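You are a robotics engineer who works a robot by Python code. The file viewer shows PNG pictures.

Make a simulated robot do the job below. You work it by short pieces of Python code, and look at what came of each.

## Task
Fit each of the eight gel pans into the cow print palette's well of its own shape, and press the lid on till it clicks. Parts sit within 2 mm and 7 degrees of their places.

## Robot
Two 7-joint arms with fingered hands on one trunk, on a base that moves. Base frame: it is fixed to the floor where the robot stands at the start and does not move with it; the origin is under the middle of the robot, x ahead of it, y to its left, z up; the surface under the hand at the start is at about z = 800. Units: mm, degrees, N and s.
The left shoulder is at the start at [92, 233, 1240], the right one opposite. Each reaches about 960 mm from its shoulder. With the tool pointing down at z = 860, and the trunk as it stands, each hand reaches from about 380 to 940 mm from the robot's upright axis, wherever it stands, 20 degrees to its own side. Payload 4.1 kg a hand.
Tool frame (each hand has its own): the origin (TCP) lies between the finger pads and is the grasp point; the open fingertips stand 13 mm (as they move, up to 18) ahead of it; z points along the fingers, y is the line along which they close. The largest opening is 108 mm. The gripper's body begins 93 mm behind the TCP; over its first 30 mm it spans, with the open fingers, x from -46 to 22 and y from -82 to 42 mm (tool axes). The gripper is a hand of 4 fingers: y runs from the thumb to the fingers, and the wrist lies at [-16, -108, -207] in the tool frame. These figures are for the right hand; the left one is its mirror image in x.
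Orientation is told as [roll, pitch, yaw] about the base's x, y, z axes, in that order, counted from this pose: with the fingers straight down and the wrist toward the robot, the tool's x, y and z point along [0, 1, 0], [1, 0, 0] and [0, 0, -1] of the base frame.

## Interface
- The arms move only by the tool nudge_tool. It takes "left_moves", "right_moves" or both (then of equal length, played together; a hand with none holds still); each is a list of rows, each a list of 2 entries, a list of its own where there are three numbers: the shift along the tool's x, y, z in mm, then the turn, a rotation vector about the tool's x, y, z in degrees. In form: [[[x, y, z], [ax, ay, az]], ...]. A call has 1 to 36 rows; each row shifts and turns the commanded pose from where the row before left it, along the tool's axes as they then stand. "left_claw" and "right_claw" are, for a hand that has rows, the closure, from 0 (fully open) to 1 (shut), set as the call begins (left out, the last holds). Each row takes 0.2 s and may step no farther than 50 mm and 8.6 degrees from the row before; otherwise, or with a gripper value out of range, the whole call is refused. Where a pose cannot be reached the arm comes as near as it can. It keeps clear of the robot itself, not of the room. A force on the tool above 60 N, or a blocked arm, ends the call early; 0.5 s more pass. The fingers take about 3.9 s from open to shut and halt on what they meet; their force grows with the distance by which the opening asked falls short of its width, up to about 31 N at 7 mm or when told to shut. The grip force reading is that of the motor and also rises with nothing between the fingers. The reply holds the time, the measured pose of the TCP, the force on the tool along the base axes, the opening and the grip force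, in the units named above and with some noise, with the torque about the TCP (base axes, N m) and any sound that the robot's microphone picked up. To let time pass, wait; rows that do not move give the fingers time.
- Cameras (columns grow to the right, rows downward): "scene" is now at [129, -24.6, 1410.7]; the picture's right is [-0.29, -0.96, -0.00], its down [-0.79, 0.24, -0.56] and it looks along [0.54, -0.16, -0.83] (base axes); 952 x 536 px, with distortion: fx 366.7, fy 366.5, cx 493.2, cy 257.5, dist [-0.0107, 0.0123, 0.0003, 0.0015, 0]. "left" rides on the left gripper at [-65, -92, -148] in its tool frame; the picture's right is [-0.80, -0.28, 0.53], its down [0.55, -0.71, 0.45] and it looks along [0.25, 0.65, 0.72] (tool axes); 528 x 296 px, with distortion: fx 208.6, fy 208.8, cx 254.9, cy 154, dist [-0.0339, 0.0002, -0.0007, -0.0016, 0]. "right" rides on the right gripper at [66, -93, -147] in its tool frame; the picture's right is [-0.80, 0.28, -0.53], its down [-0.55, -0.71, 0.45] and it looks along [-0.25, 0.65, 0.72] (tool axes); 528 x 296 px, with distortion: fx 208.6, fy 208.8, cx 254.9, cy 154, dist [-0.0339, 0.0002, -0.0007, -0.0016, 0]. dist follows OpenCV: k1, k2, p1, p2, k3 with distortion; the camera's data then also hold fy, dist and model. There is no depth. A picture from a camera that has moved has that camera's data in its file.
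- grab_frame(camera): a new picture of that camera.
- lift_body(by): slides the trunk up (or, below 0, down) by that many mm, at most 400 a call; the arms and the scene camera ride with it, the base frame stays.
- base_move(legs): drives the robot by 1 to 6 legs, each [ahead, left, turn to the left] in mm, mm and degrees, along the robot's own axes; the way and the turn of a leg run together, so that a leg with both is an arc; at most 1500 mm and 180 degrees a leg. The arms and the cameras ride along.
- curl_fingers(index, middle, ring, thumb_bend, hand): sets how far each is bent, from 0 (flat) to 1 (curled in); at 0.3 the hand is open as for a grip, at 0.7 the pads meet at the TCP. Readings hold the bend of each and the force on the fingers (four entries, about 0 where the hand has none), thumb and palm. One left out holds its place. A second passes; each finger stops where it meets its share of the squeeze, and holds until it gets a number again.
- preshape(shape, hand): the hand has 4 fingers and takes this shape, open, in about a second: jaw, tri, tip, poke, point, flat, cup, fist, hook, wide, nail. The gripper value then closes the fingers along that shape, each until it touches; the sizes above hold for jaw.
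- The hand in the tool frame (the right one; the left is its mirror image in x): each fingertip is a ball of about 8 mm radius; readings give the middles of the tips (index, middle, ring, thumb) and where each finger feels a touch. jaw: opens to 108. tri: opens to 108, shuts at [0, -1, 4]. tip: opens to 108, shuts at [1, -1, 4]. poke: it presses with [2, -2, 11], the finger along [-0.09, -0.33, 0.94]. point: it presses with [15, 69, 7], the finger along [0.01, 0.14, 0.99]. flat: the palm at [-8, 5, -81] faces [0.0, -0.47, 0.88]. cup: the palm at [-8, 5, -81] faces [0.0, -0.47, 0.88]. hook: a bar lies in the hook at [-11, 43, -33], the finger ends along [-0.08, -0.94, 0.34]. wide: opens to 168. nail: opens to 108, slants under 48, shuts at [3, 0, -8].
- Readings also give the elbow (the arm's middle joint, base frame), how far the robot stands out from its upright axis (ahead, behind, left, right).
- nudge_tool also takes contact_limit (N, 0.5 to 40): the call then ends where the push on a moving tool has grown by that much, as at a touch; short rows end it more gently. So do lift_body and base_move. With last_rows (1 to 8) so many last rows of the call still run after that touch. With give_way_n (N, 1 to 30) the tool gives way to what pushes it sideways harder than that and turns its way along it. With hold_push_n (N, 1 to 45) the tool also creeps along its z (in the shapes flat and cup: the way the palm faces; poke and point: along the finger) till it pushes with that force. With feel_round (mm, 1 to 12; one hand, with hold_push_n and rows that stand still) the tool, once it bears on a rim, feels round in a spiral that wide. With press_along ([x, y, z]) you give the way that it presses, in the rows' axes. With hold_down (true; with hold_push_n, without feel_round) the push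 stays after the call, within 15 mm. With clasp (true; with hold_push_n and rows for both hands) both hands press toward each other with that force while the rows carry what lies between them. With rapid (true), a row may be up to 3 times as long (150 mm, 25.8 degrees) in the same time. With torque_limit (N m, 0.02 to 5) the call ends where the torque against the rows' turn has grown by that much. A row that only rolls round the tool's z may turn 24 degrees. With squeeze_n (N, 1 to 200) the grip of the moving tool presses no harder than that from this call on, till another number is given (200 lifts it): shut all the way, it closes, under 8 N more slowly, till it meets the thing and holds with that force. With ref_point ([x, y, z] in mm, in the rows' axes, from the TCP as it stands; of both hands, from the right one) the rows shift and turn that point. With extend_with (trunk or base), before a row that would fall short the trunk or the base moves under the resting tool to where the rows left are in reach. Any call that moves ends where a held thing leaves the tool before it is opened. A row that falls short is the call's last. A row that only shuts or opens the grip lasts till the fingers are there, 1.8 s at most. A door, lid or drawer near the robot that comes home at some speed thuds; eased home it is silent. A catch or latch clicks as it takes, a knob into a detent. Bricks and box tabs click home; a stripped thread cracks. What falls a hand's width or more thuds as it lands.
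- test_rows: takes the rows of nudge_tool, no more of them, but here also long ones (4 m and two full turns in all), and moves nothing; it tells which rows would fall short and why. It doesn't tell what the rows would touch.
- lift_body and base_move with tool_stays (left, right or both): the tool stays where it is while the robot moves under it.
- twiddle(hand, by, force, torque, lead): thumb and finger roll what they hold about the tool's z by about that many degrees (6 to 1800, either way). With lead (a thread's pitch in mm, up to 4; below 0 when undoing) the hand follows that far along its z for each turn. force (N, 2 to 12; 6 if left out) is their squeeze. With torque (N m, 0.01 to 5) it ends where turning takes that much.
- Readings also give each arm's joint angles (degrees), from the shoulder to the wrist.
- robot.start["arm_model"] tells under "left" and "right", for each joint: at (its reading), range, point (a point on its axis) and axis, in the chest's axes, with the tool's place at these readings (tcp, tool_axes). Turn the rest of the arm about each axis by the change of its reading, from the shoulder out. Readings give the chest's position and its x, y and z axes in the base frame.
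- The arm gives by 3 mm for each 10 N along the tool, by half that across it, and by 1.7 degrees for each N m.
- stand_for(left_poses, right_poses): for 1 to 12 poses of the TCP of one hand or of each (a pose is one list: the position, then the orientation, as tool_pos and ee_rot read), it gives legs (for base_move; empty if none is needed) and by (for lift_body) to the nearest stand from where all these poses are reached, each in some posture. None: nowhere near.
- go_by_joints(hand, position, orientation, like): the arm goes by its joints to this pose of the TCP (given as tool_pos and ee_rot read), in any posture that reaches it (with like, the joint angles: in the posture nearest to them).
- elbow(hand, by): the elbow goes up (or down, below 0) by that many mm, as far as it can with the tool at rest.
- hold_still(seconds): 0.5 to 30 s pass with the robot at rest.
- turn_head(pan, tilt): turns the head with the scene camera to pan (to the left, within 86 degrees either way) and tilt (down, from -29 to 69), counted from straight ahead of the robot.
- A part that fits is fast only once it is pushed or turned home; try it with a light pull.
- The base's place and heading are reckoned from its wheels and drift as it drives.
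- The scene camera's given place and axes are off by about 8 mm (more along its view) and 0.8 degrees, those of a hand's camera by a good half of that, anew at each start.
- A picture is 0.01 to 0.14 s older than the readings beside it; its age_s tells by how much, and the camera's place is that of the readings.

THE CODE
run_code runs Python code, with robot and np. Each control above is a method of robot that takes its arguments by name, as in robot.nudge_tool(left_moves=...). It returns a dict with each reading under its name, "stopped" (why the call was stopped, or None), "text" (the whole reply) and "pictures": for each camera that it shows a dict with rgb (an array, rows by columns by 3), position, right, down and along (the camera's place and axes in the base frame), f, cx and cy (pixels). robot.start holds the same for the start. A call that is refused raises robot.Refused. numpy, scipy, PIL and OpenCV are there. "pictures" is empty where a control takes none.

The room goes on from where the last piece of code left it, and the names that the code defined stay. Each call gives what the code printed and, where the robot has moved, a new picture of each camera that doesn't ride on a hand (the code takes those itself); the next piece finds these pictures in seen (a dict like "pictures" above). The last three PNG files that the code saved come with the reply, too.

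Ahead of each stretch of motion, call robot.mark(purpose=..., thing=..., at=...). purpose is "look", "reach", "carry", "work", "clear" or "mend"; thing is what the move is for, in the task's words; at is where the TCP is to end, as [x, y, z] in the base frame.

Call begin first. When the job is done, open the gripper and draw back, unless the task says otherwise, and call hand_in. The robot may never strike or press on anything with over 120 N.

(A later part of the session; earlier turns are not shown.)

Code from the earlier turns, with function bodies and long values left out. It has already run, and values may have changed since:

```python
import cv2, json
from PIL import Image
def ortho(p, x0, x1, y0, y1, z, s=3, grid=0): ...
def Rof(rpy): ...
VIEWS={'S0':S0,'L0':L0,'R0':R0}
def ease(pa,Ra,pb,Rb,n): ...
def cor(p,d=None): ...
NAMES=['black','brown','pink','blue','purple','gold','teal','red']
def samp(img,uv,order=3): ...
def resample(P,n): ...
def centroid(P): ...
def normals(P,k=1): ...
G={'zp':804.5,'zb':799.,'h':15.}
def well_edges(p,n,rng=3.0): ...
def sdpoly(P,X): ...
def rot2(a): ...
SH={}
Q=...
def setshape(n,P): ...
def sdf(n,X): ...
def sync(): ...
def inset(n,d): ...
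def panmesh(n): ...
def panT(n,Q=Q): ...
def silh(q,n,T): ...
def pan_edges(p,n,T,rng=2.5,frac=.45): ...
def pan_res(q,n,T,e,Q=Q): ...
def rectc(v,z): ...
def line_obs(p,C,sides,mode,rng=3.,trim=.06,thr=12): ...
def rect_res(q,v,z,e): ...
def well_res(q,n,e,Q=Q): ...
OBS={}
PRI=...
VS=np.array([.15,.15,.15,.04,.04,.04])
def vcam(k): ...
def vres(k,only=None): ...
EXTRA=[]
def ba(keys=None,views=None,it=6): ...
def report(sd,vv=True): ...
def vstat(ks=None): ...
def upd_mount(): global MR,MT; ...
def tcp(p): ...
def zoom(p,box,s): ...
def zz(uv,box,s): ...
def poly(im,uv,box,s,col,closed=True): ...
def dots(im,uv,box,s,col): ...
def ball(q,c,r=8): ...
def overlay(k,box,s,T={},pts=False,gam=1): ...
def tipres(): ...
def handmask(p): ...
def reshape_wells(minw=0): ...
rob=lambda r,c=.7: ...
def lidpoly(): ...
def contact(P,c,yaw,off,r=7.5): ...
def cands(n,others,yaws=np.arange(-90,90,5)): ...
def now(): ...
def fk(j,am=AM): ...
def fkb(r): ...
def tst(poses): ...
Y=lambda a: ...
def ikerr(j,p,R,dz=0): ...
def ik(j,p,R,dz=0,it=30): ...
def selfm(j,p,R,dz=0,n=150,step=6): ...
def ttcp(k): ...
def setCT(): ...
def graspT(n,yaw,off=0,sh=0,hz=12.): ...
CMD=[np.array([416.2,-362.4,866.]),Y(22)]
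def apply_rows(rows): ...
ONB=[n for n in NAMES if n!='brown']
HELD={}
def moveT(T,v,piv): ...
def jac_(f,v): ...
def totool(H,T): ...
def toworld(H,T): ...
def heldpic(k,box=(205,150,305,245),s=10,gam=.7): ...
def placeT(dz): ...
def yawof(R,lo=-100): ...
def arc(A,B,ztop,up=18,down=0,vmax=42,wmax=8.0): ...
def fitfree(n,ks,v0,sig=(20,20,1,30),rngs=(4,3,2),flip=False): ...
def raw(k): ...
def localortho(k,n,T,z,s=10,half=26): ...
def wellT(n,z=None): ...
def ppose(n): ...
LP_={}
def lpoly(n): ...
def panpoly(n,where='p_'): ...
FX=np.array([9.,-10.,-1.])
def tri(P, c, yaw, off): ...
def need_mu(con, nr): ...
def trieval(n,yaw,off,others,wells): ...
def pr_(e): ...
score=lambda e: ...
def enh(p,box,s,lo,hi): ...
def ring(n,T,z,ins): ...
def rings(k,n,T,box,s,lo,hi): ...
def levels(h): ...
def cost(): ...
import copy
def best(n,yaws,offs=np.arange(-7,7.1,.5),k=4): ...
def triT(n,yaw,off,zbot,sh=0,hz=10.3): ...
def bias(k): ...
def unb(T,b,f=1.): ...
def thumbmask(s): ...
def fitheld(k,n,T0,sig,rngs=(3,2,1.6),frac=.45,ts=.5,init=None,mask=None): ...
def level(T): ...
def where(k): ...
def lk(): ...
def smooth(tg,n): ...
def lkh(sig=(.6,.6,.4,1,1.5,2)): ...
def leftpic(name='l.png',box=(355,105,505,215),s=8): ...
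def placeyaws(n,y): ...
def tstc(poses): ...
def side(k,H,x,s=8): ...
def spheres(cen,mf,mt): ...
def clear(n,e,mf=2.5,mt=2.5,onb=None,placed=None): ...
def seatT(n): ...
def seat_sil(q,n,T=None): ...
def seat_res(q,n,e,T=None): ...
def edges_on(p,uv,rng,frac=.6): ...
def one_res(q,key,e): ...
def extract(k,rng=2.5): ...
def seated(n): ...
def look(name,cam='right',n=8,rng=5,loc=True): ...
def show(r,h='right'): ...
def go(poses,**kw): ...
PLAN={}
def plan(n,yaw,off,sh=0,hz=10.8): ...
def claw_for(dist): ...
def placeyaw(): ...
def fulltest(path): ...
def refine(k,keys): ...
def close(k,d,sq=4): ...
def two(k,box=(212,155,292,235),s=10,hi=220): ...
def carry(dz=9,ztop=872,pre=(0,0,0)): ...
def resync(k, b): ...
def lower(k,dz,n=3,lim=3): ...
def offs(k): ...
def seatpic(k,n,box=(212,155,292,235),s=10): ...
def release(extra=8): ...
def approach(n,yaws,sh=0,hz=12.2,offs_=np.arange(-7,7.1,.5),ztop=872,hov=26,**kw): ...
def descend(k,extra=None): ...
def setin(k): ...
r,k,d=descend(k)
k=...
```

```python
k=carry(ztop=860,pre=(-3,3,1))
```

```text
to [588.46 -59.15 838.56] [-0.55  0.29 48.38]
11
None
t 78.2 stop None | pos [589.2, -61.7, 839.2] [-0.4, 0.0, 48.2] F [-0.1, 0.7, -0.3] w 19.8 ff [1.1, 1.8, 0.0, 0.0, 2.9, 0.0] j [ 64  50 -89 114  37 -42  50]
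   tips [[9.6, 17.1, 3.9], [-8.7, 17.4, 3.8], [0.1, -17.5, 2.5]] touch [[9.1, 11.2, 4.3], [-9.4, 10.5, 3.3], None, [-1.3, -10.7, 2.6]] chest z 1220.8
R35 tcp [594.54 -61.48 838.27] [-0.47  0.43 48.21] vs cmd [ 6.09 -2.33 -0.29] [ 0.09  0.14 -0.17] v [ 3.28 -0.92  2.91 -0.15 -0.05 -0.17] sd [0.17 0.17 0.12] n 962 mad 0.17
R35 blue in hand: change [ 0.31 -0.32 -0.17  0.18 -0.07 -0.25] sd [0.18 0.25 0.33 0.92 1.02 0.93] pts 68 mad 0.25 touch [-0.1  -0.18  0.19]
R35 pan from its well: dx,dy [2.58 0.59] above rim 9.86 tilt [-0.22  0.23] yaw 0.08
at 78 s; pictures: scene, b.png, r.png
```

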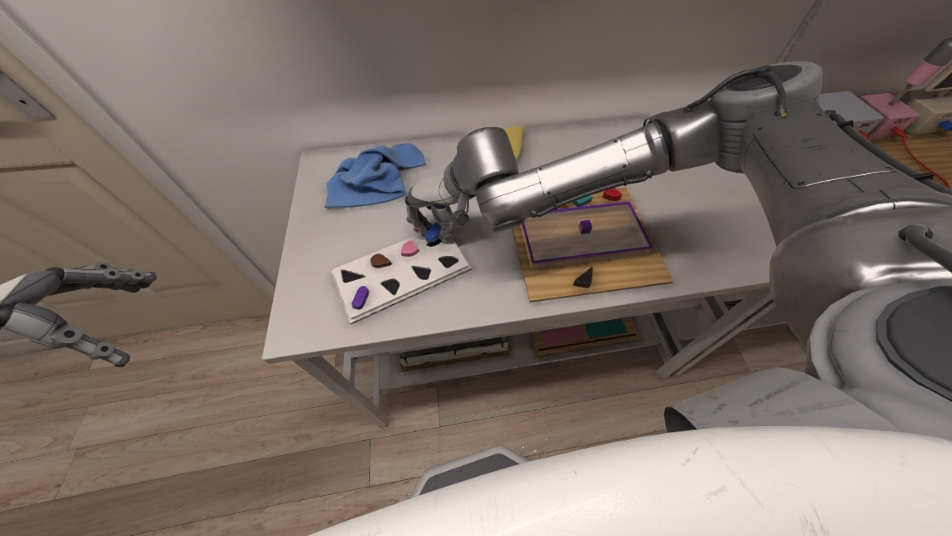

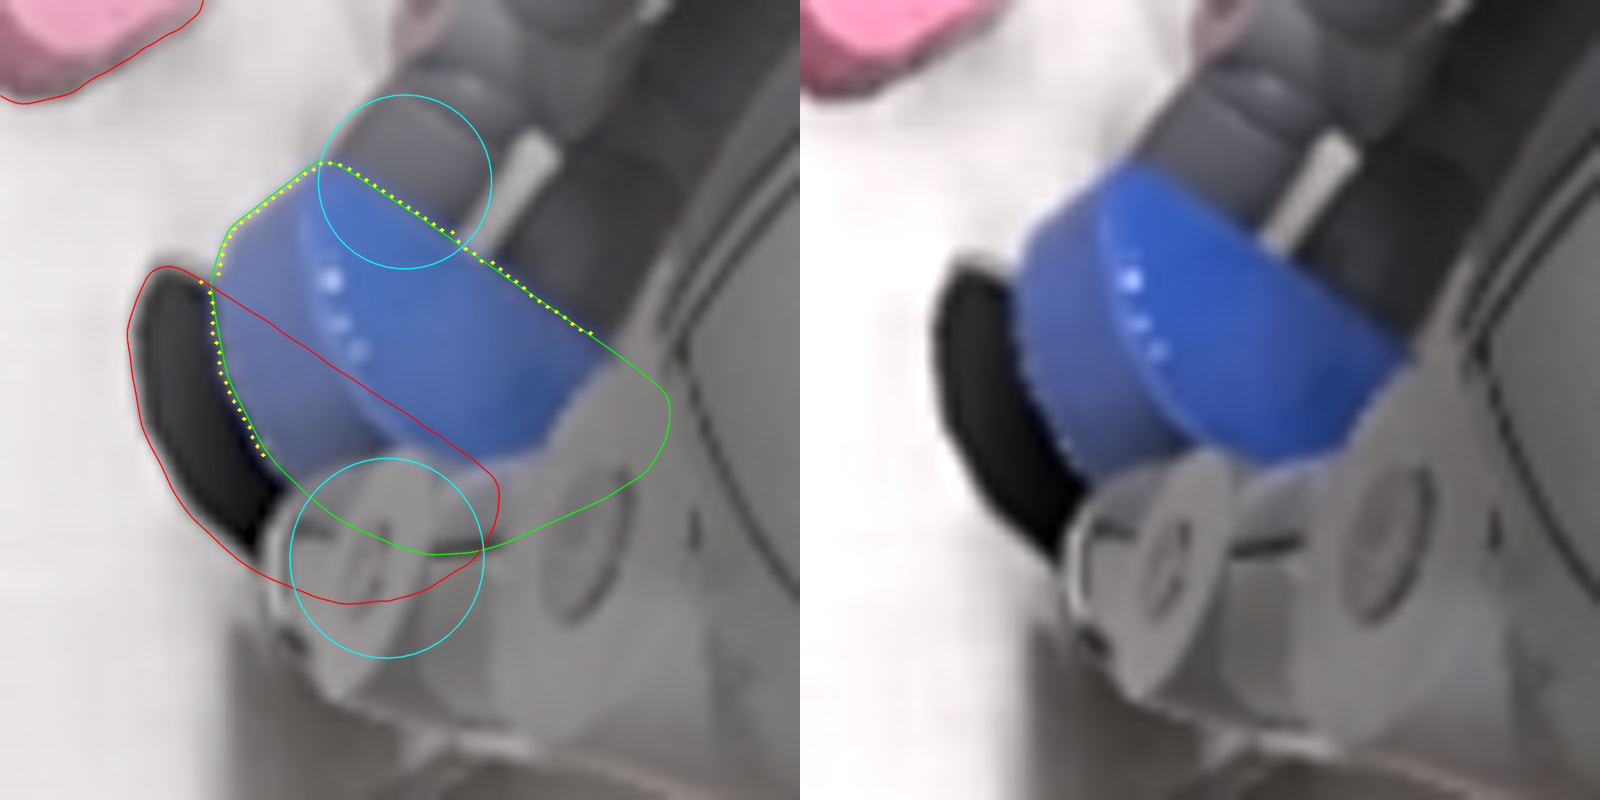

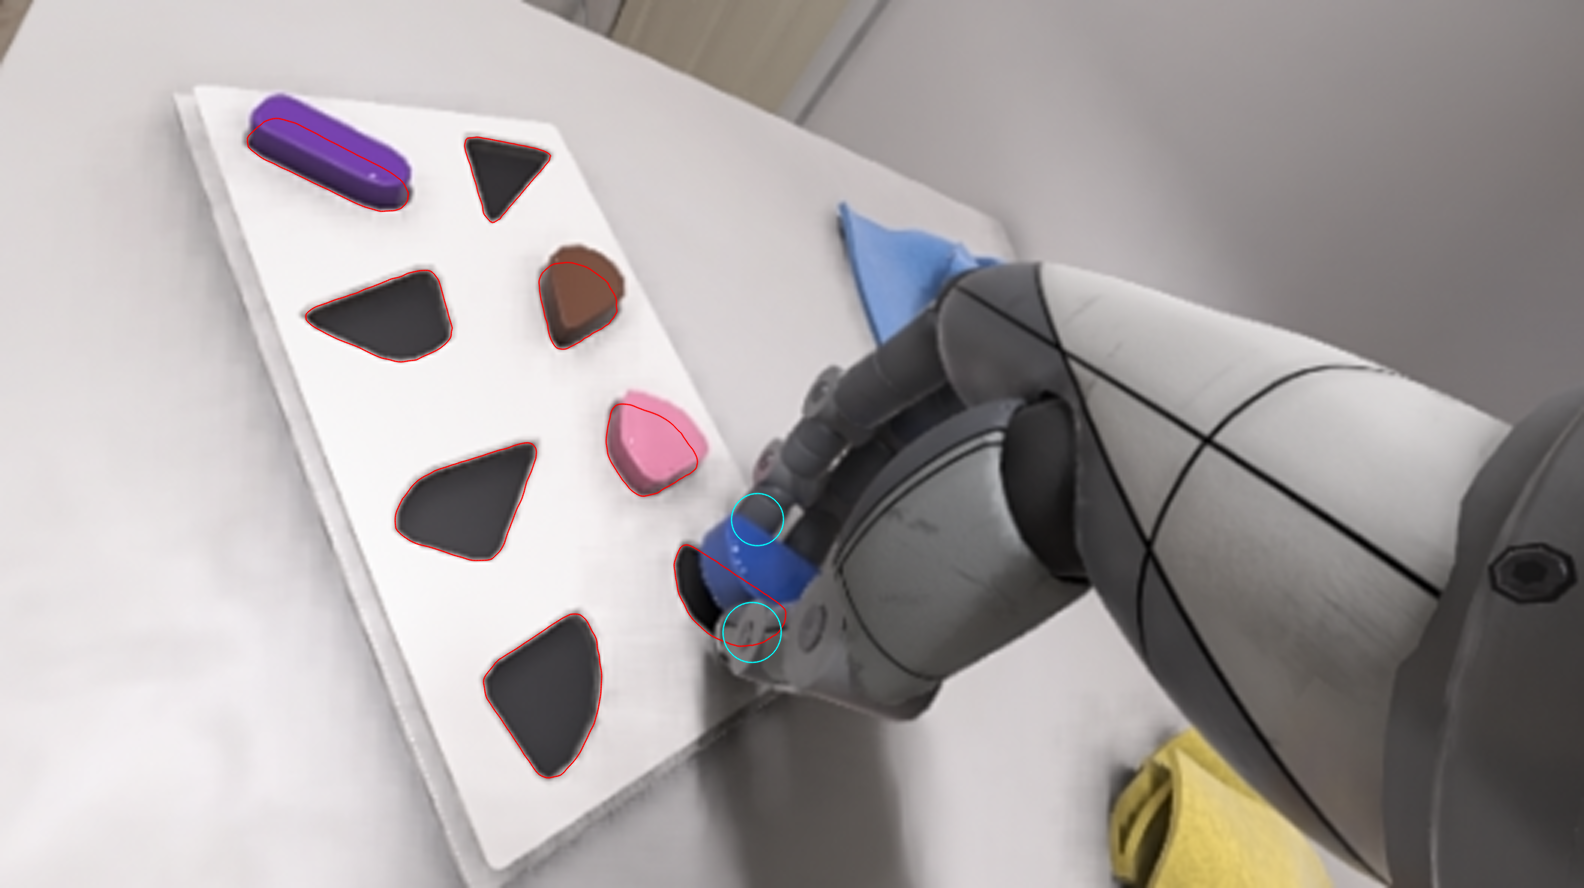

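```python
def ba(keys=None,views=None,it=6):
    views=views or list(OBS); keys=keys or [k for k in Q if k[:2]!='v_' or k[2:] in views]
    idx=[(k,i) for k in keys for i in range(len(Q[k]))]; n=len(idx)
    for _ in range(it):
        Hh=np.eye(n)*1e-4; g=np.zeros(n)
        for vk in views:
            r0=vres(vk)
            if not r0: continue
            off=dict(zip(r0,np.cumsum([0]+[len(x) for x in r0.values()]))); rr=np.concatenate(list(r0.values())); J=np.zeros((len(rr),n)); cam=VIEWS[vk]['cam']
            for j,(k,i) in enumerate(idx):
                if k[:2]=='w_' and 's_'+k[2:] in r0: only='s_'+k[2:]
                elif k in r0: only=k
                elif k in(cam,'v_'+vk,'eb_'+cam,'zp','zb','h','cl','sc','dep'): only=None
                else: continue
                ep=1e-3 if k=='sc' else .01; Q[k][i]+=ep; r1=vres(vk,only); Q[k][i]-=ep
                for a in r1: J[off[a]:off[a]+len(r1[a]),j]=(r1[a]-r0[a])/ep
            Hh+=J.T@J; g+=J.T@rr
        for fn in EXTRA:
            rr=fn(); J=np.zeros((len(rr),n))
            for j,(k,i) in enumerate(idx):
                if k not in('left','right'): continue
                Q[k][i]+=.01; J[:,j]=(fn()-rr)/.01; Q[k][i]-=.01
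            Hh+=J.T@J; g+=J.T@rr
        for j,(k,i) in enumerate(idx):
            s=VS if k[:2]=='v_' else PRI.get(k)
            if s is not None: s=np.broadcast_to(s,Q[k].shape)[i]; Hh[j,j]+=1/s**2; g[j]+=Q[k][i]/s**2
        dx=-np.linalg.solve(Hh,g)*.7
        for j,(k,i) in enumerate(idx): Q[k][i]+=dx[j]
    sync(); sd=np.sqrt(np.diag(np.linalg.inv(Hh))); return {k:np.array([sd[j] for j,(a,i) in enumerate(idx) if a==k]) for k in keys}
VS[:]=[2.5,2.5,2.5,.15,.15,.15]
KEY=['S1','L0','L1','L3','R0','R1','R2','R4','R6','R8','R9','R14','R18','R21','R25','R28','R32','R35']
def glob(n=2):
    keys=[k for k in Q if (k[:2]!='v_' or k[2:] in KEY) and k not in('right',)]
    for _ in range(n):
        for v in KEY: extract(v,2.2)
        sd=ba(keys,KEY,4); ob=dict(OBS); OBS.clear(); OBS.update({v:ob[v] for v in KEY}); reshape_wells(); OBS.update(ob)
    return sd
Qs=copy.deepcopy(Q); SHs=copy.deepcopy(SH)
sd=glob(); report(sd,False); vstat(['R35','R21','R32'])
extract('R34',3); ba(['v_R34'],['R34']); W=toworld(ttcp('R34'),HELD['T0']); print('foot over board at grasp',W[0][2]-G['zb'])
where('R35')
```

```text
scene [-0.17  4.6  10.76  0.54  1.27  0.67] ± [2.4  2.37 2.67 0.16 0.16 0.15]
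left [-0.28 -2.49 -1.63 -0.18  0.46  0.3 ] ± [0.65 0.61 1.5  0.1  0.1  0.09]
zp [813.8] ± [0.78]
zb [807.44] ± [0.78]
h [17.42] ± [0.1]
cl [0.62] ± [0.03]
sc [1.] ± [0.]
eb_scene [0.17] ± [0.03]
eb_left [0.18] ± [0.02]
eb_right [0.31] ± [0.02]
w_black [557.59 110.06  -0.77] ± [0.66 0.85 0.13]
w_brown [571.56  52.1   -0.43] ± [0.66 0.76 0.38]
w_pink [582.56  -6.58   0.12] ± [0.66 0.68 0.59]
w_blue [594.02 -61.47  -0.32] ± [0.66 0.62 0.25]
w_purple [502.83  96.67  -0.63] ± [0.63 0.83 0.22]
w_gold [513.76  40.89  -0.58] ± [0.62 0.74 0.2 ]
w_teal [525.25 -18.72  -0.27] ± [0.62 0.67 0.18]
w_red [535.21 -72.67  -0.52] ± [0.62 0.61 0.17]
p_black [ 415.83 -305.15   55.25] ± [0.6  0.62 0.21]
p_brown [ 416.44 -359.98 -148.95] ± [0.61 0.69 0.47]
p_pink [ 403.28 -412.66 -146.49] ± [0.63 0.76 0.7 ]
p_blue [ 617.46 -298.86  -12.98] ± [0.69 0.63 0.35]
p_purple [ 430.54 -249.44  173.6 ] ± [0.6  0.58 0.21]
p_gold [ 609.87 -346.02  138.22] ± [0.69 0.68 0.27]
p_teal [ 601.25 -387.56 -137.12] ± [0.68 0.74 0.16]
p_red [ 595.74 -461.19  175.28] ± [0.7  0.86 0.61]
lid [ 513.28 -348.24   -9.24  119.81  235.7   829.66] ± [0.61 0.67 0.05 0.28 0.55 0.75]
board [ 511.68 -350.91   -9.33  254.39  279.27] ± [0.61 0.68 0.05 0.59 0.65]
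pal [548.75  17.9   11.1  116.66 231.47] ± [0.64 0.72 0.09 0.32 0.55]
dep [6.31] ± [0.19]
s_brown [-0.04  0.    0.2 ] ± [0.19 0.18 0.94]
s_pink [ 0.01 -0.03  0.03] ± [0.21 0.18 1.08]
s_purple [ 0.61 -0.46  0.82] ± [0.14 0.22 0.75]
R35 [ 4.2  -0.88  2.93 -0.19  0.02 -0.09] {'w_black': (88, 0.09), 'w_blue': (32, 0.06), 'w_gold': (123, 0.08), 'w_teal': (134, 0.06), 'w_red': (142, 0.07), 'pal': (94, 0.1), 's_brown': (98, 0.18), 's_pink': (105, 0.24), 's_purple': (145, 0.11)}
R21 [-2.05  1.42 -1.28  0.19 -0.18  0.11] {'w_black': (105, 0.09), 'w_blue': (109, 0.06), 'w_purple': (30, 0.16), 'w_red': (84, 0.07), 'p_purple': (30, 0.55), 'lid': (21, 0.47), 'board': (13, 0.15), 'pal': (53, 0.36), 's_brown': (18, 0.64)}
R32 [ 2.5  -0.85  1.54  0.05 -0.17  0.13] {'w_blue': (105, 0.08), 'w_red': (112, 0.1), 'p_blue': (84, 0.11), 'p_gold': (78, 0.2), 'p_teal': (43, 0.19), 'lid': (72, 0.03), 'board': (77, 0.07), 'pal': (54, 0.43)}
foot over board at grasp -0.7048018533655522
R35 pan from its well: dx,dy [2.97 0.41] above rim 9.39 tilt [-0.2  0.2] yaw 0.06
at 78 s; pictures: none, as the robot has not moved
```

```python
for n in NAMES: LP_[n]=lpoly(n)
T=fitheld('R34','blue',totool(ttcp('R34'),panT('blue')),[1.5,1.5,.25,.5,.5,4],rngs=(3.5,2.5,1.6),ts=1.); HELD.update(T0=T); print(T[0],Q['sc']*100)
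HELD['T']=fitheld('R35','blue',T,(.6,.6,.4,1,1.5,2),ts=1.); where('R35')
k=setin('R35')
```

```text
R34 blue in hand: change [ 0.4   1.45 -0.07  0.02  0.18  3.79] sd [0.15 0.2  0.24 0.49 0.48 0.78] pts 67 mad 0.12 touch [-0.16  0.61  0.48]
[-0.46  1.76 14.99] [100.1]
R35 blue in hand: change [ 0.24 -0.25 -0.05  0.05  0.25  0.07] sd [0.18 0.25 0.33 0.92 1.07 0.93] pts 67 mad 0.27 touch [ 0.28  0.2  -0.27]
R35 pan from its well: dx,dy [2.52 0.35] above rim 10.04 tilt [-0.08  0.37] yaw -0.11
t 79.5 stop None | pos [585.5, -61.9, 827.5] [-0.9, -0.1, 48.7] F [0.6, 0.0, -0.2] w 19.3 ff [1.2, 1.8, 0.0, 0.0, 3.0, 0.1] j [ 62  50 -89 114  35 -42  50]
   tips [[9.6, 17.1, 3.9], [-8.7, 17.4, 3.8], [0.1, -17.5, 2.5]] touch [[9.3, 11.4, 4.2], [-9.6, 10.1, 3.5], None, [-1.1, -11.1, 3.6]] chest z 1220.8
R36 tcp [591.62 -63.   828.36] [-0.95  0.14 48.64] vs cmd [ 5.78 -3.48 -0.36] [-0.17  0.15  0.15] v [ 3.65 -1.33  2.32 -0.2  -0.02 -0.03] sd [0.18 0.16 0.13] n 938 mad 0.13
R36 pan from its well: dx,dy [-1.12 -0.72] above rim -0.39 tilt [-0.2  -0.15] yaw 0.43
t 80.5 stop None | pos [586.8, -62.8, 827.6] [-0.1, -0.3, 48.1] F [0.5, 0.4, 1.1] w 18.2 ff [1.2, 2.4, 0.0, 0.1, 5.4, 0.0] j [ 62  50 -89 113  35 -41  51]
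   tips [[9.6, 17.1, 3.9], [-8.7, 17.4, 3.8], [0.1, -17.5, 2.5]] touch [[9.6, 10.5, 4.0], [-8.2, 11.2, 3.8], None, [0.3, -13.9, 6.1]] chest z 1220.8
R37 tcp [592.49 -61.73 828.03] [-0.26 -0.03 48.11] vs cmd [ 5.49 -2.88  0.27] [0.27 0.03 0.05] v [ 4.25 -1.23  2.5  -0.11  0.01 -0.09] sd [0.18 0.16 0.13] n 945 mad 0.12
R37 pan from its well: dx,dy [-0.35  0.7 ] above rim -0.72 tilt [0.38 0.25] yaw -0.1
t 82.2 stop None | pos [586.7, -63.1, 827.7] [-0.1, -0.3, 48.1] F [0.03, 0.07, 0.87] w 26.6 ff [0.0, 0.0, 0.0, 0.1, 1.5, 0.0] j [ 62  50 -89 113  35 -41  51]
   tips [[10.1, 19.8, 4.3], [-9.1, 21.0, 4.2], [-0.6, -23.1, 3.3]] touch [None, None, None, [1.7, -27.8, 12.7]] chest z 1220.8
R38 tcp [592.49 -61.91 828.08] [-0.24 -0.05 48.12] vs cmd [ 5.5  -3.06  0.32] [0.29 0.02 0.06] v [ 4.41 -1.16  2.66 -0.07 -0.01 -0.07] sd [0.18 0.16 0.13] n 941 mad 0.12
at 82 s; pictures: scene, b.png, a.png, l.png
```

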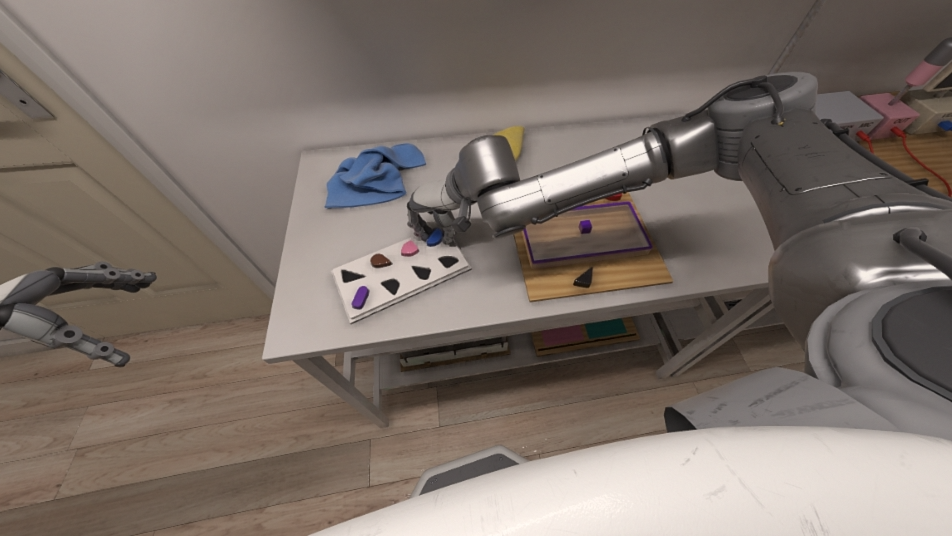

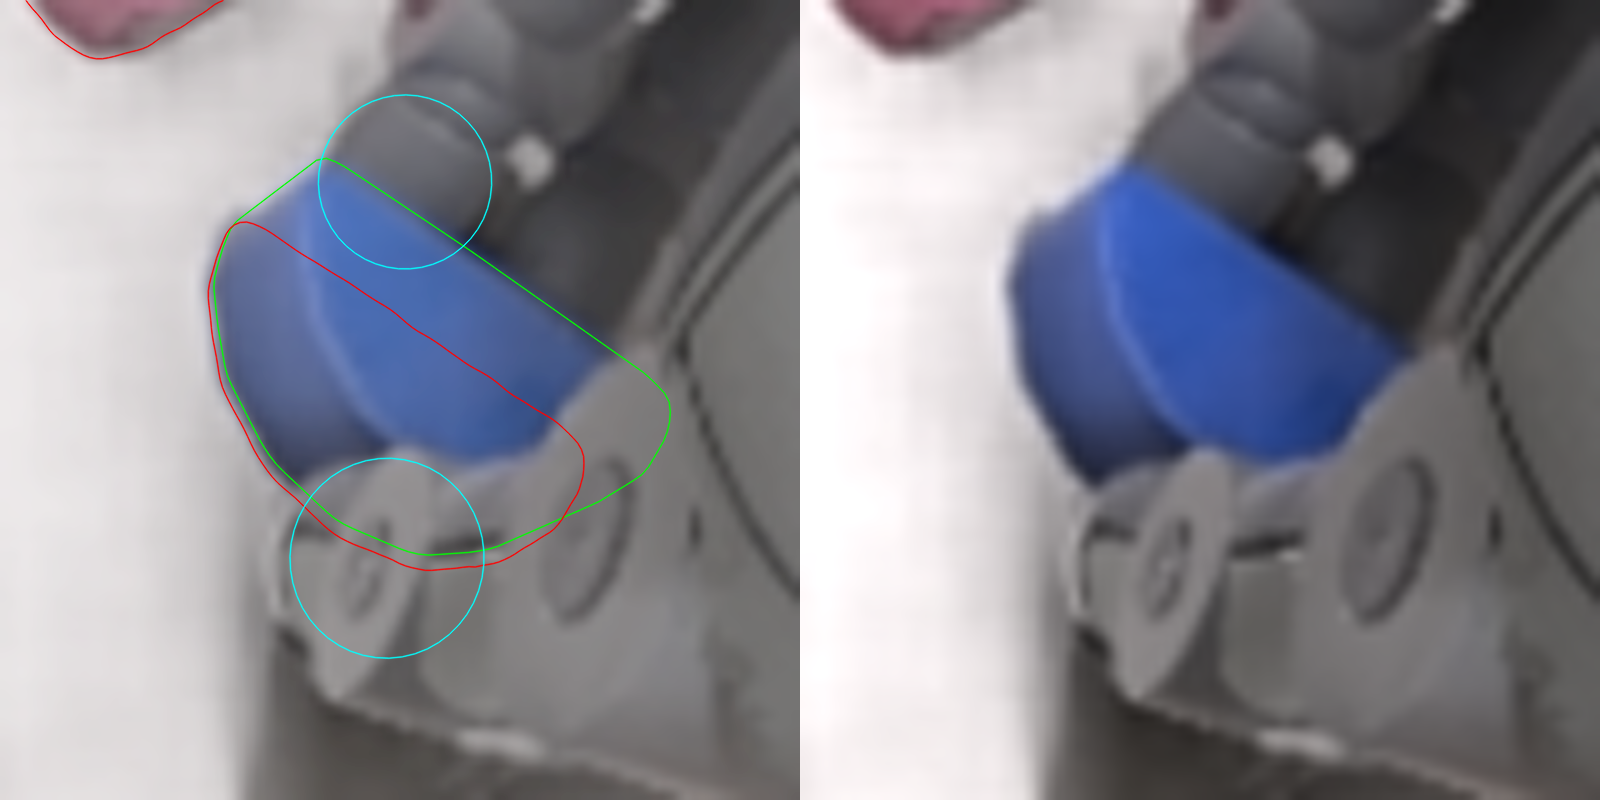

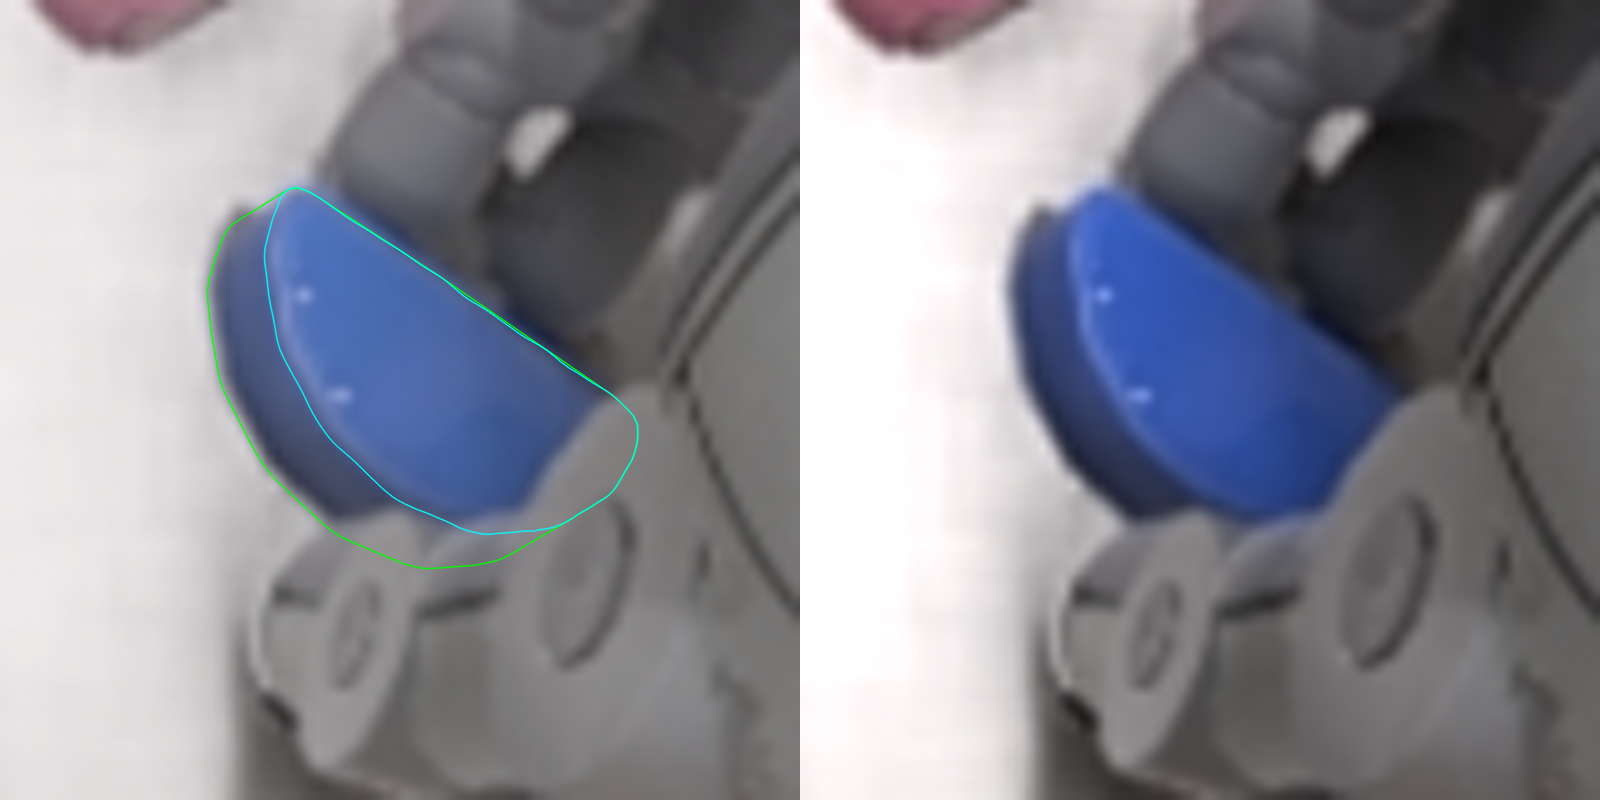

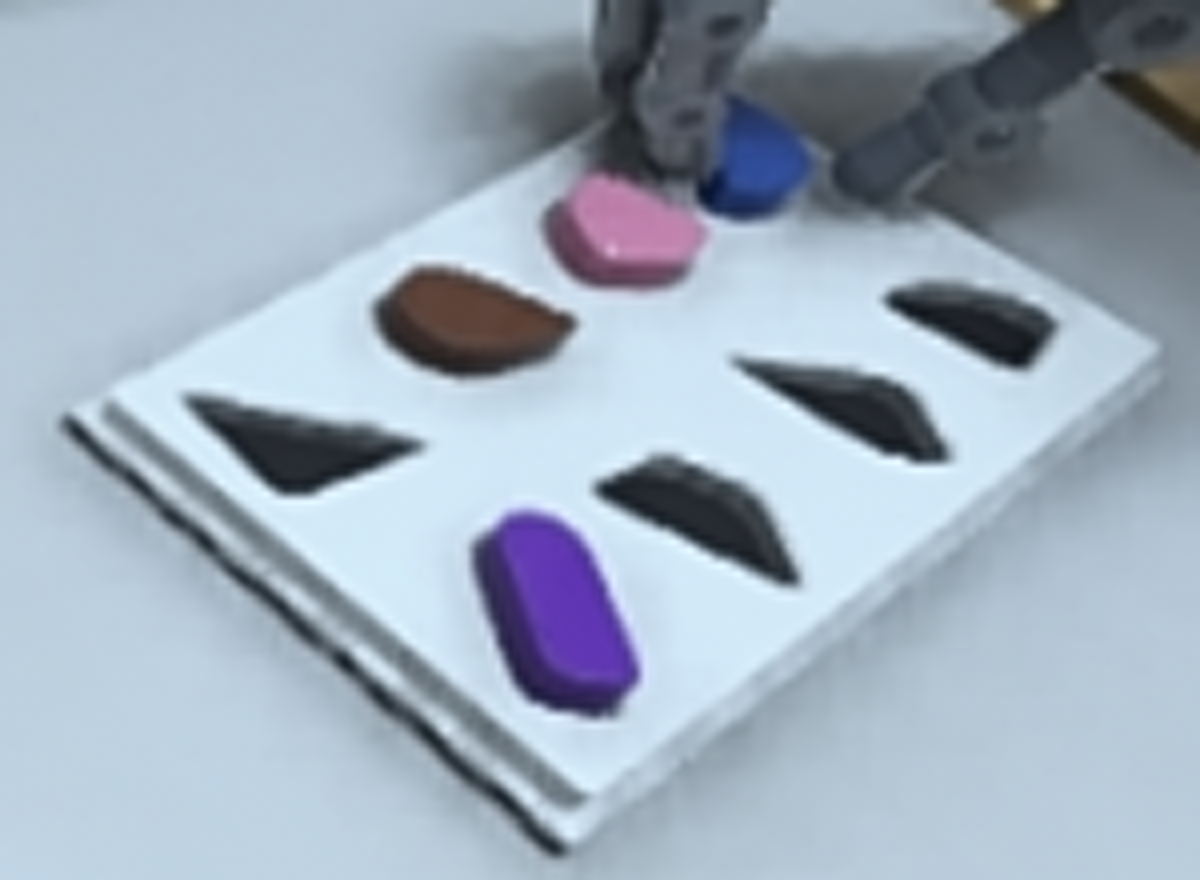

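```python
def handsph(T,half):
    S=[]
    for fx,dx in((9.8,2.),(-9.1,0)):
        for u in(0,.25,.5,.75,1): S.append([fx+dx*u,half+9*u,4.3-15*u,7.])
    for u in(0,.2,.4,.6,.8,1):
        for dx in(-2*u,2*u): S.append([-1+dx,-half-.7-12.6*u,3-21.5*u,7.3+u*1.])
    S=np.array(S); return S[:,:3]@T[1].T+T[0],S[:,3]
def gaps(T,half,names):
    W,r=handsph(T,half); o={}
    for nm,P,top in [('lid',lidpoly(),Q['lid'][5]+1.5)]+[(n,panpoly(n)[::3],G['zb']+G['h']-.7) for n in names]:
        a=sdpoly(P,W[:,:2]); b=W[:,2]-top; v=np.where(b>0,np.hypot(np.maximum(a,0),b),a)-r; o[nm]=(round(float(v[:5].min()),1),round(float(v[5:10].min()),1),round(float(v[10:].min()),1))
    return o
for y in(2,6,10,13):
    for off in(4,5,6,7): pr_(trieval('teal',y,off,[],[]))
for y,off in((6,5.5),(9,5.5)):
    for sh,hz in((4,17),(5,17),(5,16),(9.5,16),(9.5,12.4),(10.5,12.4)):
        T=triT('teal',y,off,G['zb'],sh,hz+.6); print(y,off,sh,hz,gaps(T,23.5,['teal','gold']))
im=np.ascontiguousarray(ortho(vcam('R8'),560,660,-430,-320,G['zb']+16,9,10)); f=lambda P:np.c_[(-320-P[:,1])*9,(660-P[:,0])*9].round().astype(np.int32)
cv2.polylines(im,[f(lidpoly()),f(panpoly('teal')),f(panpoly('gold')),f(rectc(Q['board'],0))],True,(0,255,0),1)
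W,rr=handsph(triT('teal',6,5.5,G['zb'],9.5,13),23.5)
for w,a in zip(f(W),rr): cv2.circle(im,tuple(w.tolist()),int(a*9),(255,0,0),1)
Image.fromarray(im).save('a.png')
```

```text
yaw    2 off  4.0 mu 17.3 worst 19.5 ang [-16.  27.  16.] dy  1.8 w 24.4 lid  4.2 pan 99.0  well 99.0 
  yaw    2 off  5.0 mu 11.6 worst 17.9 ang [-18.  25.  11.] dy  1.0 w 24.3 lid  4.0 pan 99.0  well 99.0 
  yaw    2 off  6.0 mu 11.1 worst 16.7 ang [-24.  23.  10.] dy  0.2 w 24.1 lid  3.8 pan 99.0  well 99.0 
  yaw    2 off  7.0 mu  5.3 worst 11.5 ang [-26.  22.   5.] dy -0.7 w 24.5 lid  3.6 pan 99.0  well 99.0 
  yaw    6 off  4.0 mu  7.7 worst 14.5 ang [-17.  27.   8.] dy  2.1 w 24.5 lid  5.0 pan 99.0  well 99.0 
  yaw    6 off  5.0 mu 11.8 worst 13.4 ang [-23.  25.  11.] dy  1.2 w 24.3 lid  4.9 pan 99.0  well 99.0 
  yaw    6 off  6.0 mu 10.4 worst 12.2 ang [-24.  27.  10.] dy  0.3 w 24.0 lid  4.7 pan 99.0  well 99.0 
  yaw    6 off  7.0 mu  4.5 worst 11.6 ang [-26.  25.   5.] dy -0.7 w 24.3 lid  4.6 pan 99.0  well 99.0 
  yaw   10 off  4.0 mu  8.4 worst 13.4 ang [-18.  31.   3.] dy  2.3 w 24.6 lid  5.8 pan 99.0  well 99.0 
  yaw   10 off  5.0 mu  6.0 worst 11.3 ang [-24.  29.   6.] dy  1.3 w 24.3 lid  5.7 pan 99.0  well 99.0 
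  yaw   10 off  6.0 mu  5.0 worst 11.8 ang [-25.  26.   5.] dy  0.4 w 24.0 lid  5.7 pan 99.0  well 99.0 
  yaw   10 off  7.0 mu  3.9 worst 14.1 ang [-27.  24.   4.] dy -0.6 w 24.2 lid  5.6 pan 99.0  well 99.0 
  yaw   13 off  4.0 mu  7.4 worst 15.3 ang [-21.  32.   1.] dy  2.3 w 24.7 lid  6.4 pan 99.0  well 99.0 
  yaw   13 off  5.0 mu  5.8 worst 13.1 ang [-22.  30.  -0.] dy  1.3 w 24.4 lid  6.4 pan 99.0  well 99.0 
  yaw   13 off  6.0 mu  3.2 worst  9.5 ang [-24.  27.   3.] dy  0.4 w 24.0 lid  6.3 pan 99.0  well 99.0 
  yaw   13 off  7.0 mu  4.7 worst 18.2 ang [-31.  21.   2.] dy -0.6 w 24.1 lid  6.3 pan 99.0  well 99.0 
6 5.5 4 17 {'lid': (45.9, 50.8, -2.4), 'teal': (7.4, 7.7, 1.6), 'gold': (3.8, 22.7, 26.8)}
6 5.5 5 17 {'lid': (46.8, 51.8, -1.5), 'teal': (8.4, 8.7, 0.6), 'gold': (3.9, 22.7, 26.4)}
6 5.5 5 16 {'lid': (46.8, 51.8, -1.9), 'teal': (8.4, 8.7, 0.6), 'gold': (3.9, 22.7, 26.3)}
6 5.5 9.5 16 {'lid': (51.2, 56.1, 1.6), 'teal': (12.7, 13.0, -3.9), 'gold': (5.0, 23.2, 24.7)}
6 5.5 9.5 12.4 {'lid': (51.2, 56.1, -0.2), 'teal': (12.7, 13.0, -3.9), 'gold': (5.0, 23.2, 24.7)}
6 5.5 10.5 12.4 {'lid': (52.1, 57.1, 0.7), 'teal': (13.7, 14.0, -4.9), 'gold': (5.4, 23.4, 24.3)}
9 5.5 4 17 {'lid': (45.0, 50.9, -2.0), 'teal': (7.4, 7.8, 1.6), 'gold': (2.4, 21.3, 27.7)}
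9 5.5 5 17 {'lid': (46.0, 51.9, -1.1), 'teal': (8.3, 8.8, 0.6), 'gold': (2.4, 21.3, 27.2)}
9 5.5 5 16 {'lid': (46.0, 51.9, -1.5), 'teal': (8.3, 8.8, 0.6), 'gold': (2.4, 21.3, 27.2)}
9 5.5 9.5 16 {'lid': (50.2, 56.2, 1.9), 'teal': (12.7, 13.1, -3.9), 'gold': (3.3, 21.6, 25.3)}
9 5.5 9.5 12.4 {'lid': (50.2, 56.2, 0.2), 'teal': (12.7, 13.1, -3.9), 'gold': (3.3, 21.6, 25.3)}
9 5.5 10.5 12.4 {'lid': (51.2, 57.1, 1.0), 'teal': (13.7, 14.0, -4.9), 'gold': (3.6, 21.8, 25.0)}
at 82 s; pictures: a.png
```

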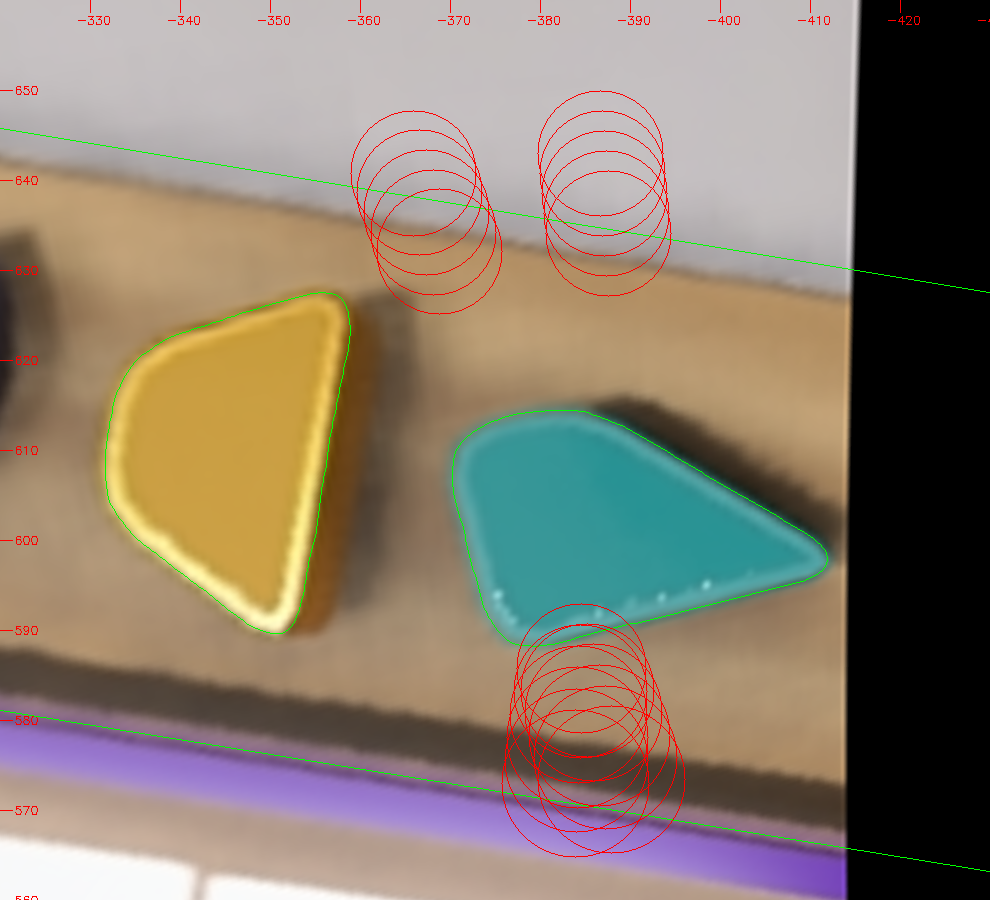

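```python
TY,TO=8,5.5
def scoop(g,zt,pitch,th=None):
    th=np.array([-1,-23.2,3.]) if th is None else np.array(th)
    P=panpoly('teal'); c=centroid(P)[0]; cen,_,_=tri(P,c,TY,TO); b=np.r_[c+rot2(TY)@[cen[2,1]-g,TO+FX[2]],G['zb']+zt]; R=Rof([0,pitch,TY]); return b-R@th,R
for a in((1,42,7),(1,22,7),(.8,18,7),(-3,17.5,6),(-6.5,17,3),(-6.3,13.4,0)):
    T=scoop(*a); W,_=handsph(T,22.5); print(a,gaps(T,22.5,['teal','gold']),'finger ball over board',(W[0,2]-G['zb']).round(1))
plan('teal',TY,TO,6,12.4)
h=scoop(1,42,7); h=(h[0]-[1,-3,-1.5],h[1]); path=arc(tuple(CMD),h,866,up=14,down=6); bad=fulltest(path); print(len(path),bad)
if not bad:
    robot.mark(purpose='reach',thing='teal gel pan',at=scoop(-6.3,13.4,0)[0].tolist())
    r=go(path,right_claw=claw_for(46.5)); k=lk(); print('to go',scoop(.8,18,7)[0]-ttcp(k)[0]); Image.fromarray(overlay(k,(0,0,528,296),3)).save('r.png')
```

```text
(1, 42, 7) {'lid': (44.9, 50.4, 13.9), 'teal': (15.5, 15.6, 19.2), 'gold': (13.8, 26.9, 35.1)} finger ball over board 35.1
(1, 22, 7) {'lid': (43.6, 49.2, 1.6), 'teal': (5.9, 6.1, 2.3), 'gold': (2.3, 21.5, 27.1)} finger ball over board 15.1
(0.8, 18, 7) {'lid': (43.8, 49.4, -0.0), 'teal': (6.1, 6.3, 0.6), 'gold': (2.1, 21.5, 26.6)} finger ball over board 11.1
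(-3, 17.5, 6) {'lid': (47.6, 53.2, 3.0), 'teal': (9.8, 10.0, -3.2), 'gold': (2.7, 21.5, 25.1)} finger ball over board 11.4
(-6.5, 17, 3) {'lid': (51.1, 56.7, 4.8), 'teal': (13.5, 13.6, -6.7), 'gold': (3.8, 22.0, 23.9)} finger ball over board 13.3
(-6.3, 13.4, 0) {'lid': (51.1, 56.7, 2.1), 'teal': (13.4, 13.6, -6.5), 'gold': (3.8, 22.0, 23.9)} finger ball over board 12.1
teal grasp [ 606.29 -381.16  823.64] mu 11 13 [-24.  28.  10.] dy 0.8 centres apart 37.1
12 None
t 85.1 stop None | pos [601.8, -380.3, 849.7] [0.4, 7.0, 8.1] F [0.3, 0.4, 0.8] w 29.1 ff [0.0, 0.0, 0.1, 0.0, 0.0, 0.0] j [ 57  79 -87 113  46 -39  62]
   tips [[10.1, 21.7, 3.9], [-8.9, 21.9, 3.6], [-0.6, -23.1, 3.3]] touch None chest z 1219.7
R39 tcp [ 603.49 -380.85  850.38] [0.73 7.01 8.11] vs cmd [ 0.19 -2.71 -0.71] [0.73 0.01 0.11] v [ 0.95 -0.33  0.21  0.2  -0.27  0.13] sd [0.37 0.32 0.17] n 403 mad 0.09
to go [  1.01  -0.26 -24.79]
at 85 s; pictures: scene, r.png
```

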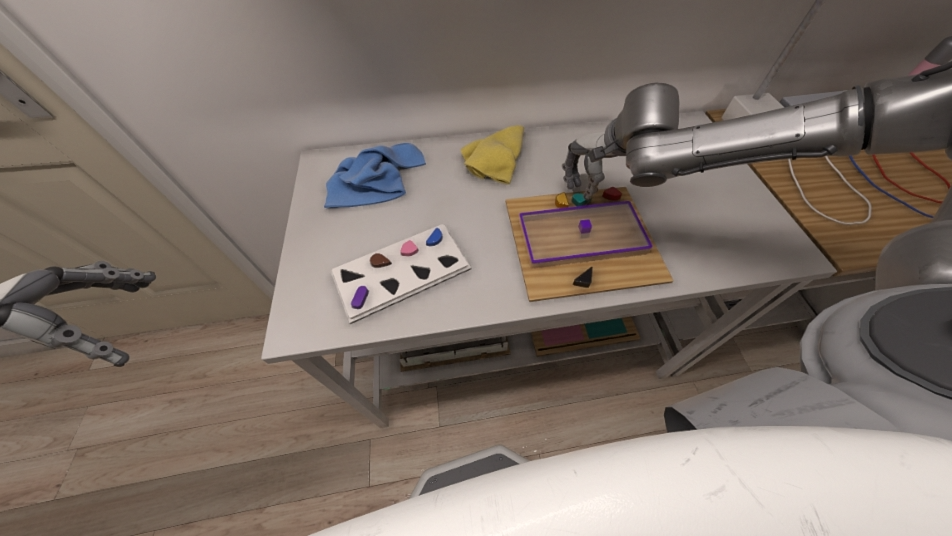

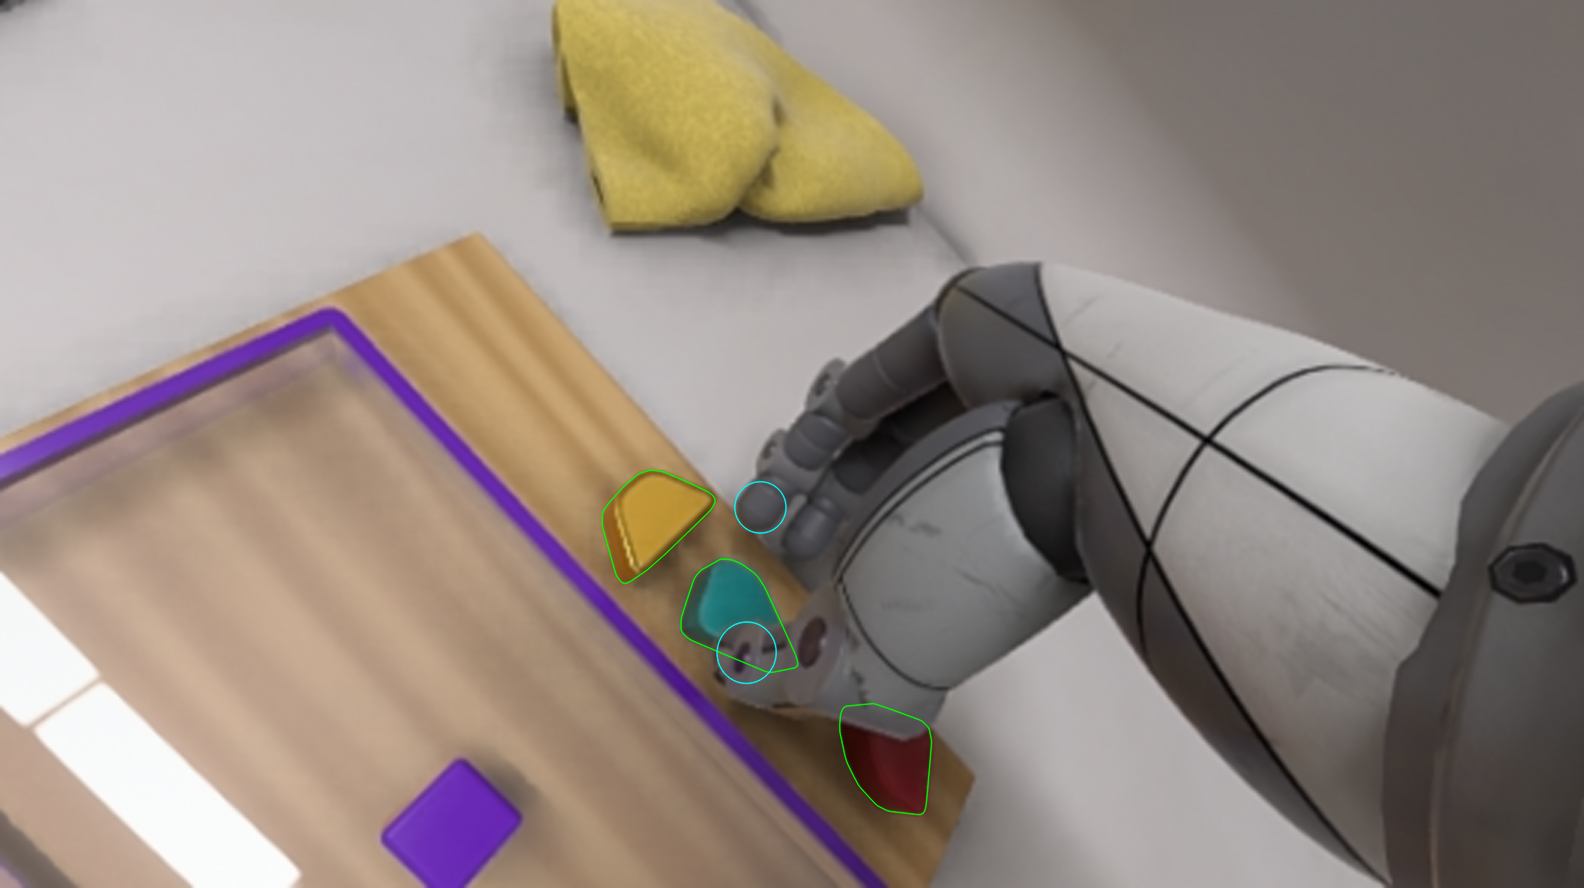

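```python
refine(k,['p_teal','p_gold','p_red']); b=bias(k); th=[-.8,-23.1,3.2]; e_=np.array([-.3,.6,.5])
ps=[unb(scoop(*a,th),b) for a in((.8,34,7),(.8,25,7),(.5,19,7))]
r=go([(p+e_,R) for p,R in ps],contact_limit=2.8); k=lk()
if r['stopped']: resync(k,b)
print('off',scoop(.5,19,7,th)[0]-ttcp(k)[0],gaps(ttcp(k),22.4,['teal','gold']))
if not r['stopped'] and max(r['right_finger forces'])<1:
    b=bias(k); ps=[unb(scoop(*a,th),b) for a in((-1,18,6.7),(-3.5,17.5,5.5),(-6,17,3.5),(-6.8,15.3,1.5),(-6.5,13.8,0))]
    r=go(ps,contact_limit=3); ONB.remove('teal'); k=lk(); ONB.append('teal')
    v=Q['p_teal']; f=fitfree('teal',[k],[v[0]+6,v[1]+.5,G['zb'],v[2]-6],(5,5,.05,15),(5,3,2,2)); print(f[0],v,f[2:])
    Image.fromarray(overlay(k,(180,130,320,260),8,T={'teal':f[1]},gam=.7)).save('b.png')
```

```text
t 86.4 stop None | pos [605.7, -381.4, 827.1] [-0.7, 7.1, 7.9] F [0.0, 0.7, 0.0] w 29.2 ff [0.0, 0.0, 0.0, 0.1, 0.3, 0.0] j [ 55  77 -87 110  42 -39  64]
   tips [[10.1, 21.7, 3.9], [-8.9, 21.9, 3.6], [-1.2, -24.2, 2.6]] touch None chest z 1219.7
R40 tcp [ 606.27 -381.85  826.59] [-0.06  7.2   8.11] vs cmd [ 1.78 -3.67 -1.17] [0.9  0.24 0.32] v [ 2.18  1.86  0.59  0.3  -0.51  0.31] sd [0.31 0.27 0.13] n 391 mad 0.16
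off [-1.42 -0.19  0.21] {'lid': (45.5, 51.2, 2.2), 'teal': (7.5, 7.8, -0.8), 'gold': (2.6, 21.7, 26.6)}
t 87.9 stop None | pos [610.8, -379.5, 824.3] [-0.6, -0.2, 7.9] F [0.4, 0.2, -0.1] w 29.2 ff [0.1, 0.0, 0.1, 0.0, 0.1, 0.0] j [ 47  77 -82 110  27 -36  72]
   tips [[10.1, 21.7, 3.9], [-8.9, 21.9, 3.6], [-1.2, -24.2, 2.6]] touch None chest z 1219.7
R41 tcp [ 610.72 -381.24  824.27] [-0.31 -0.2   8.01] vs cmd [ 0.95 -3.82 -1.34] [0.59 0.04 0.21] v [ 1.37  0.78  0.48  0.23 -0.27  0.1 ] sd [0.32 0.27 0.13] n 319 mad 0.12
[ 606.64 -387.06  807.44 -144.54] [ 601.35 -388.32 -137.12] (np.float64(3.6072591493820316), 50)
at 88 s; pictures: scene, b.png
```

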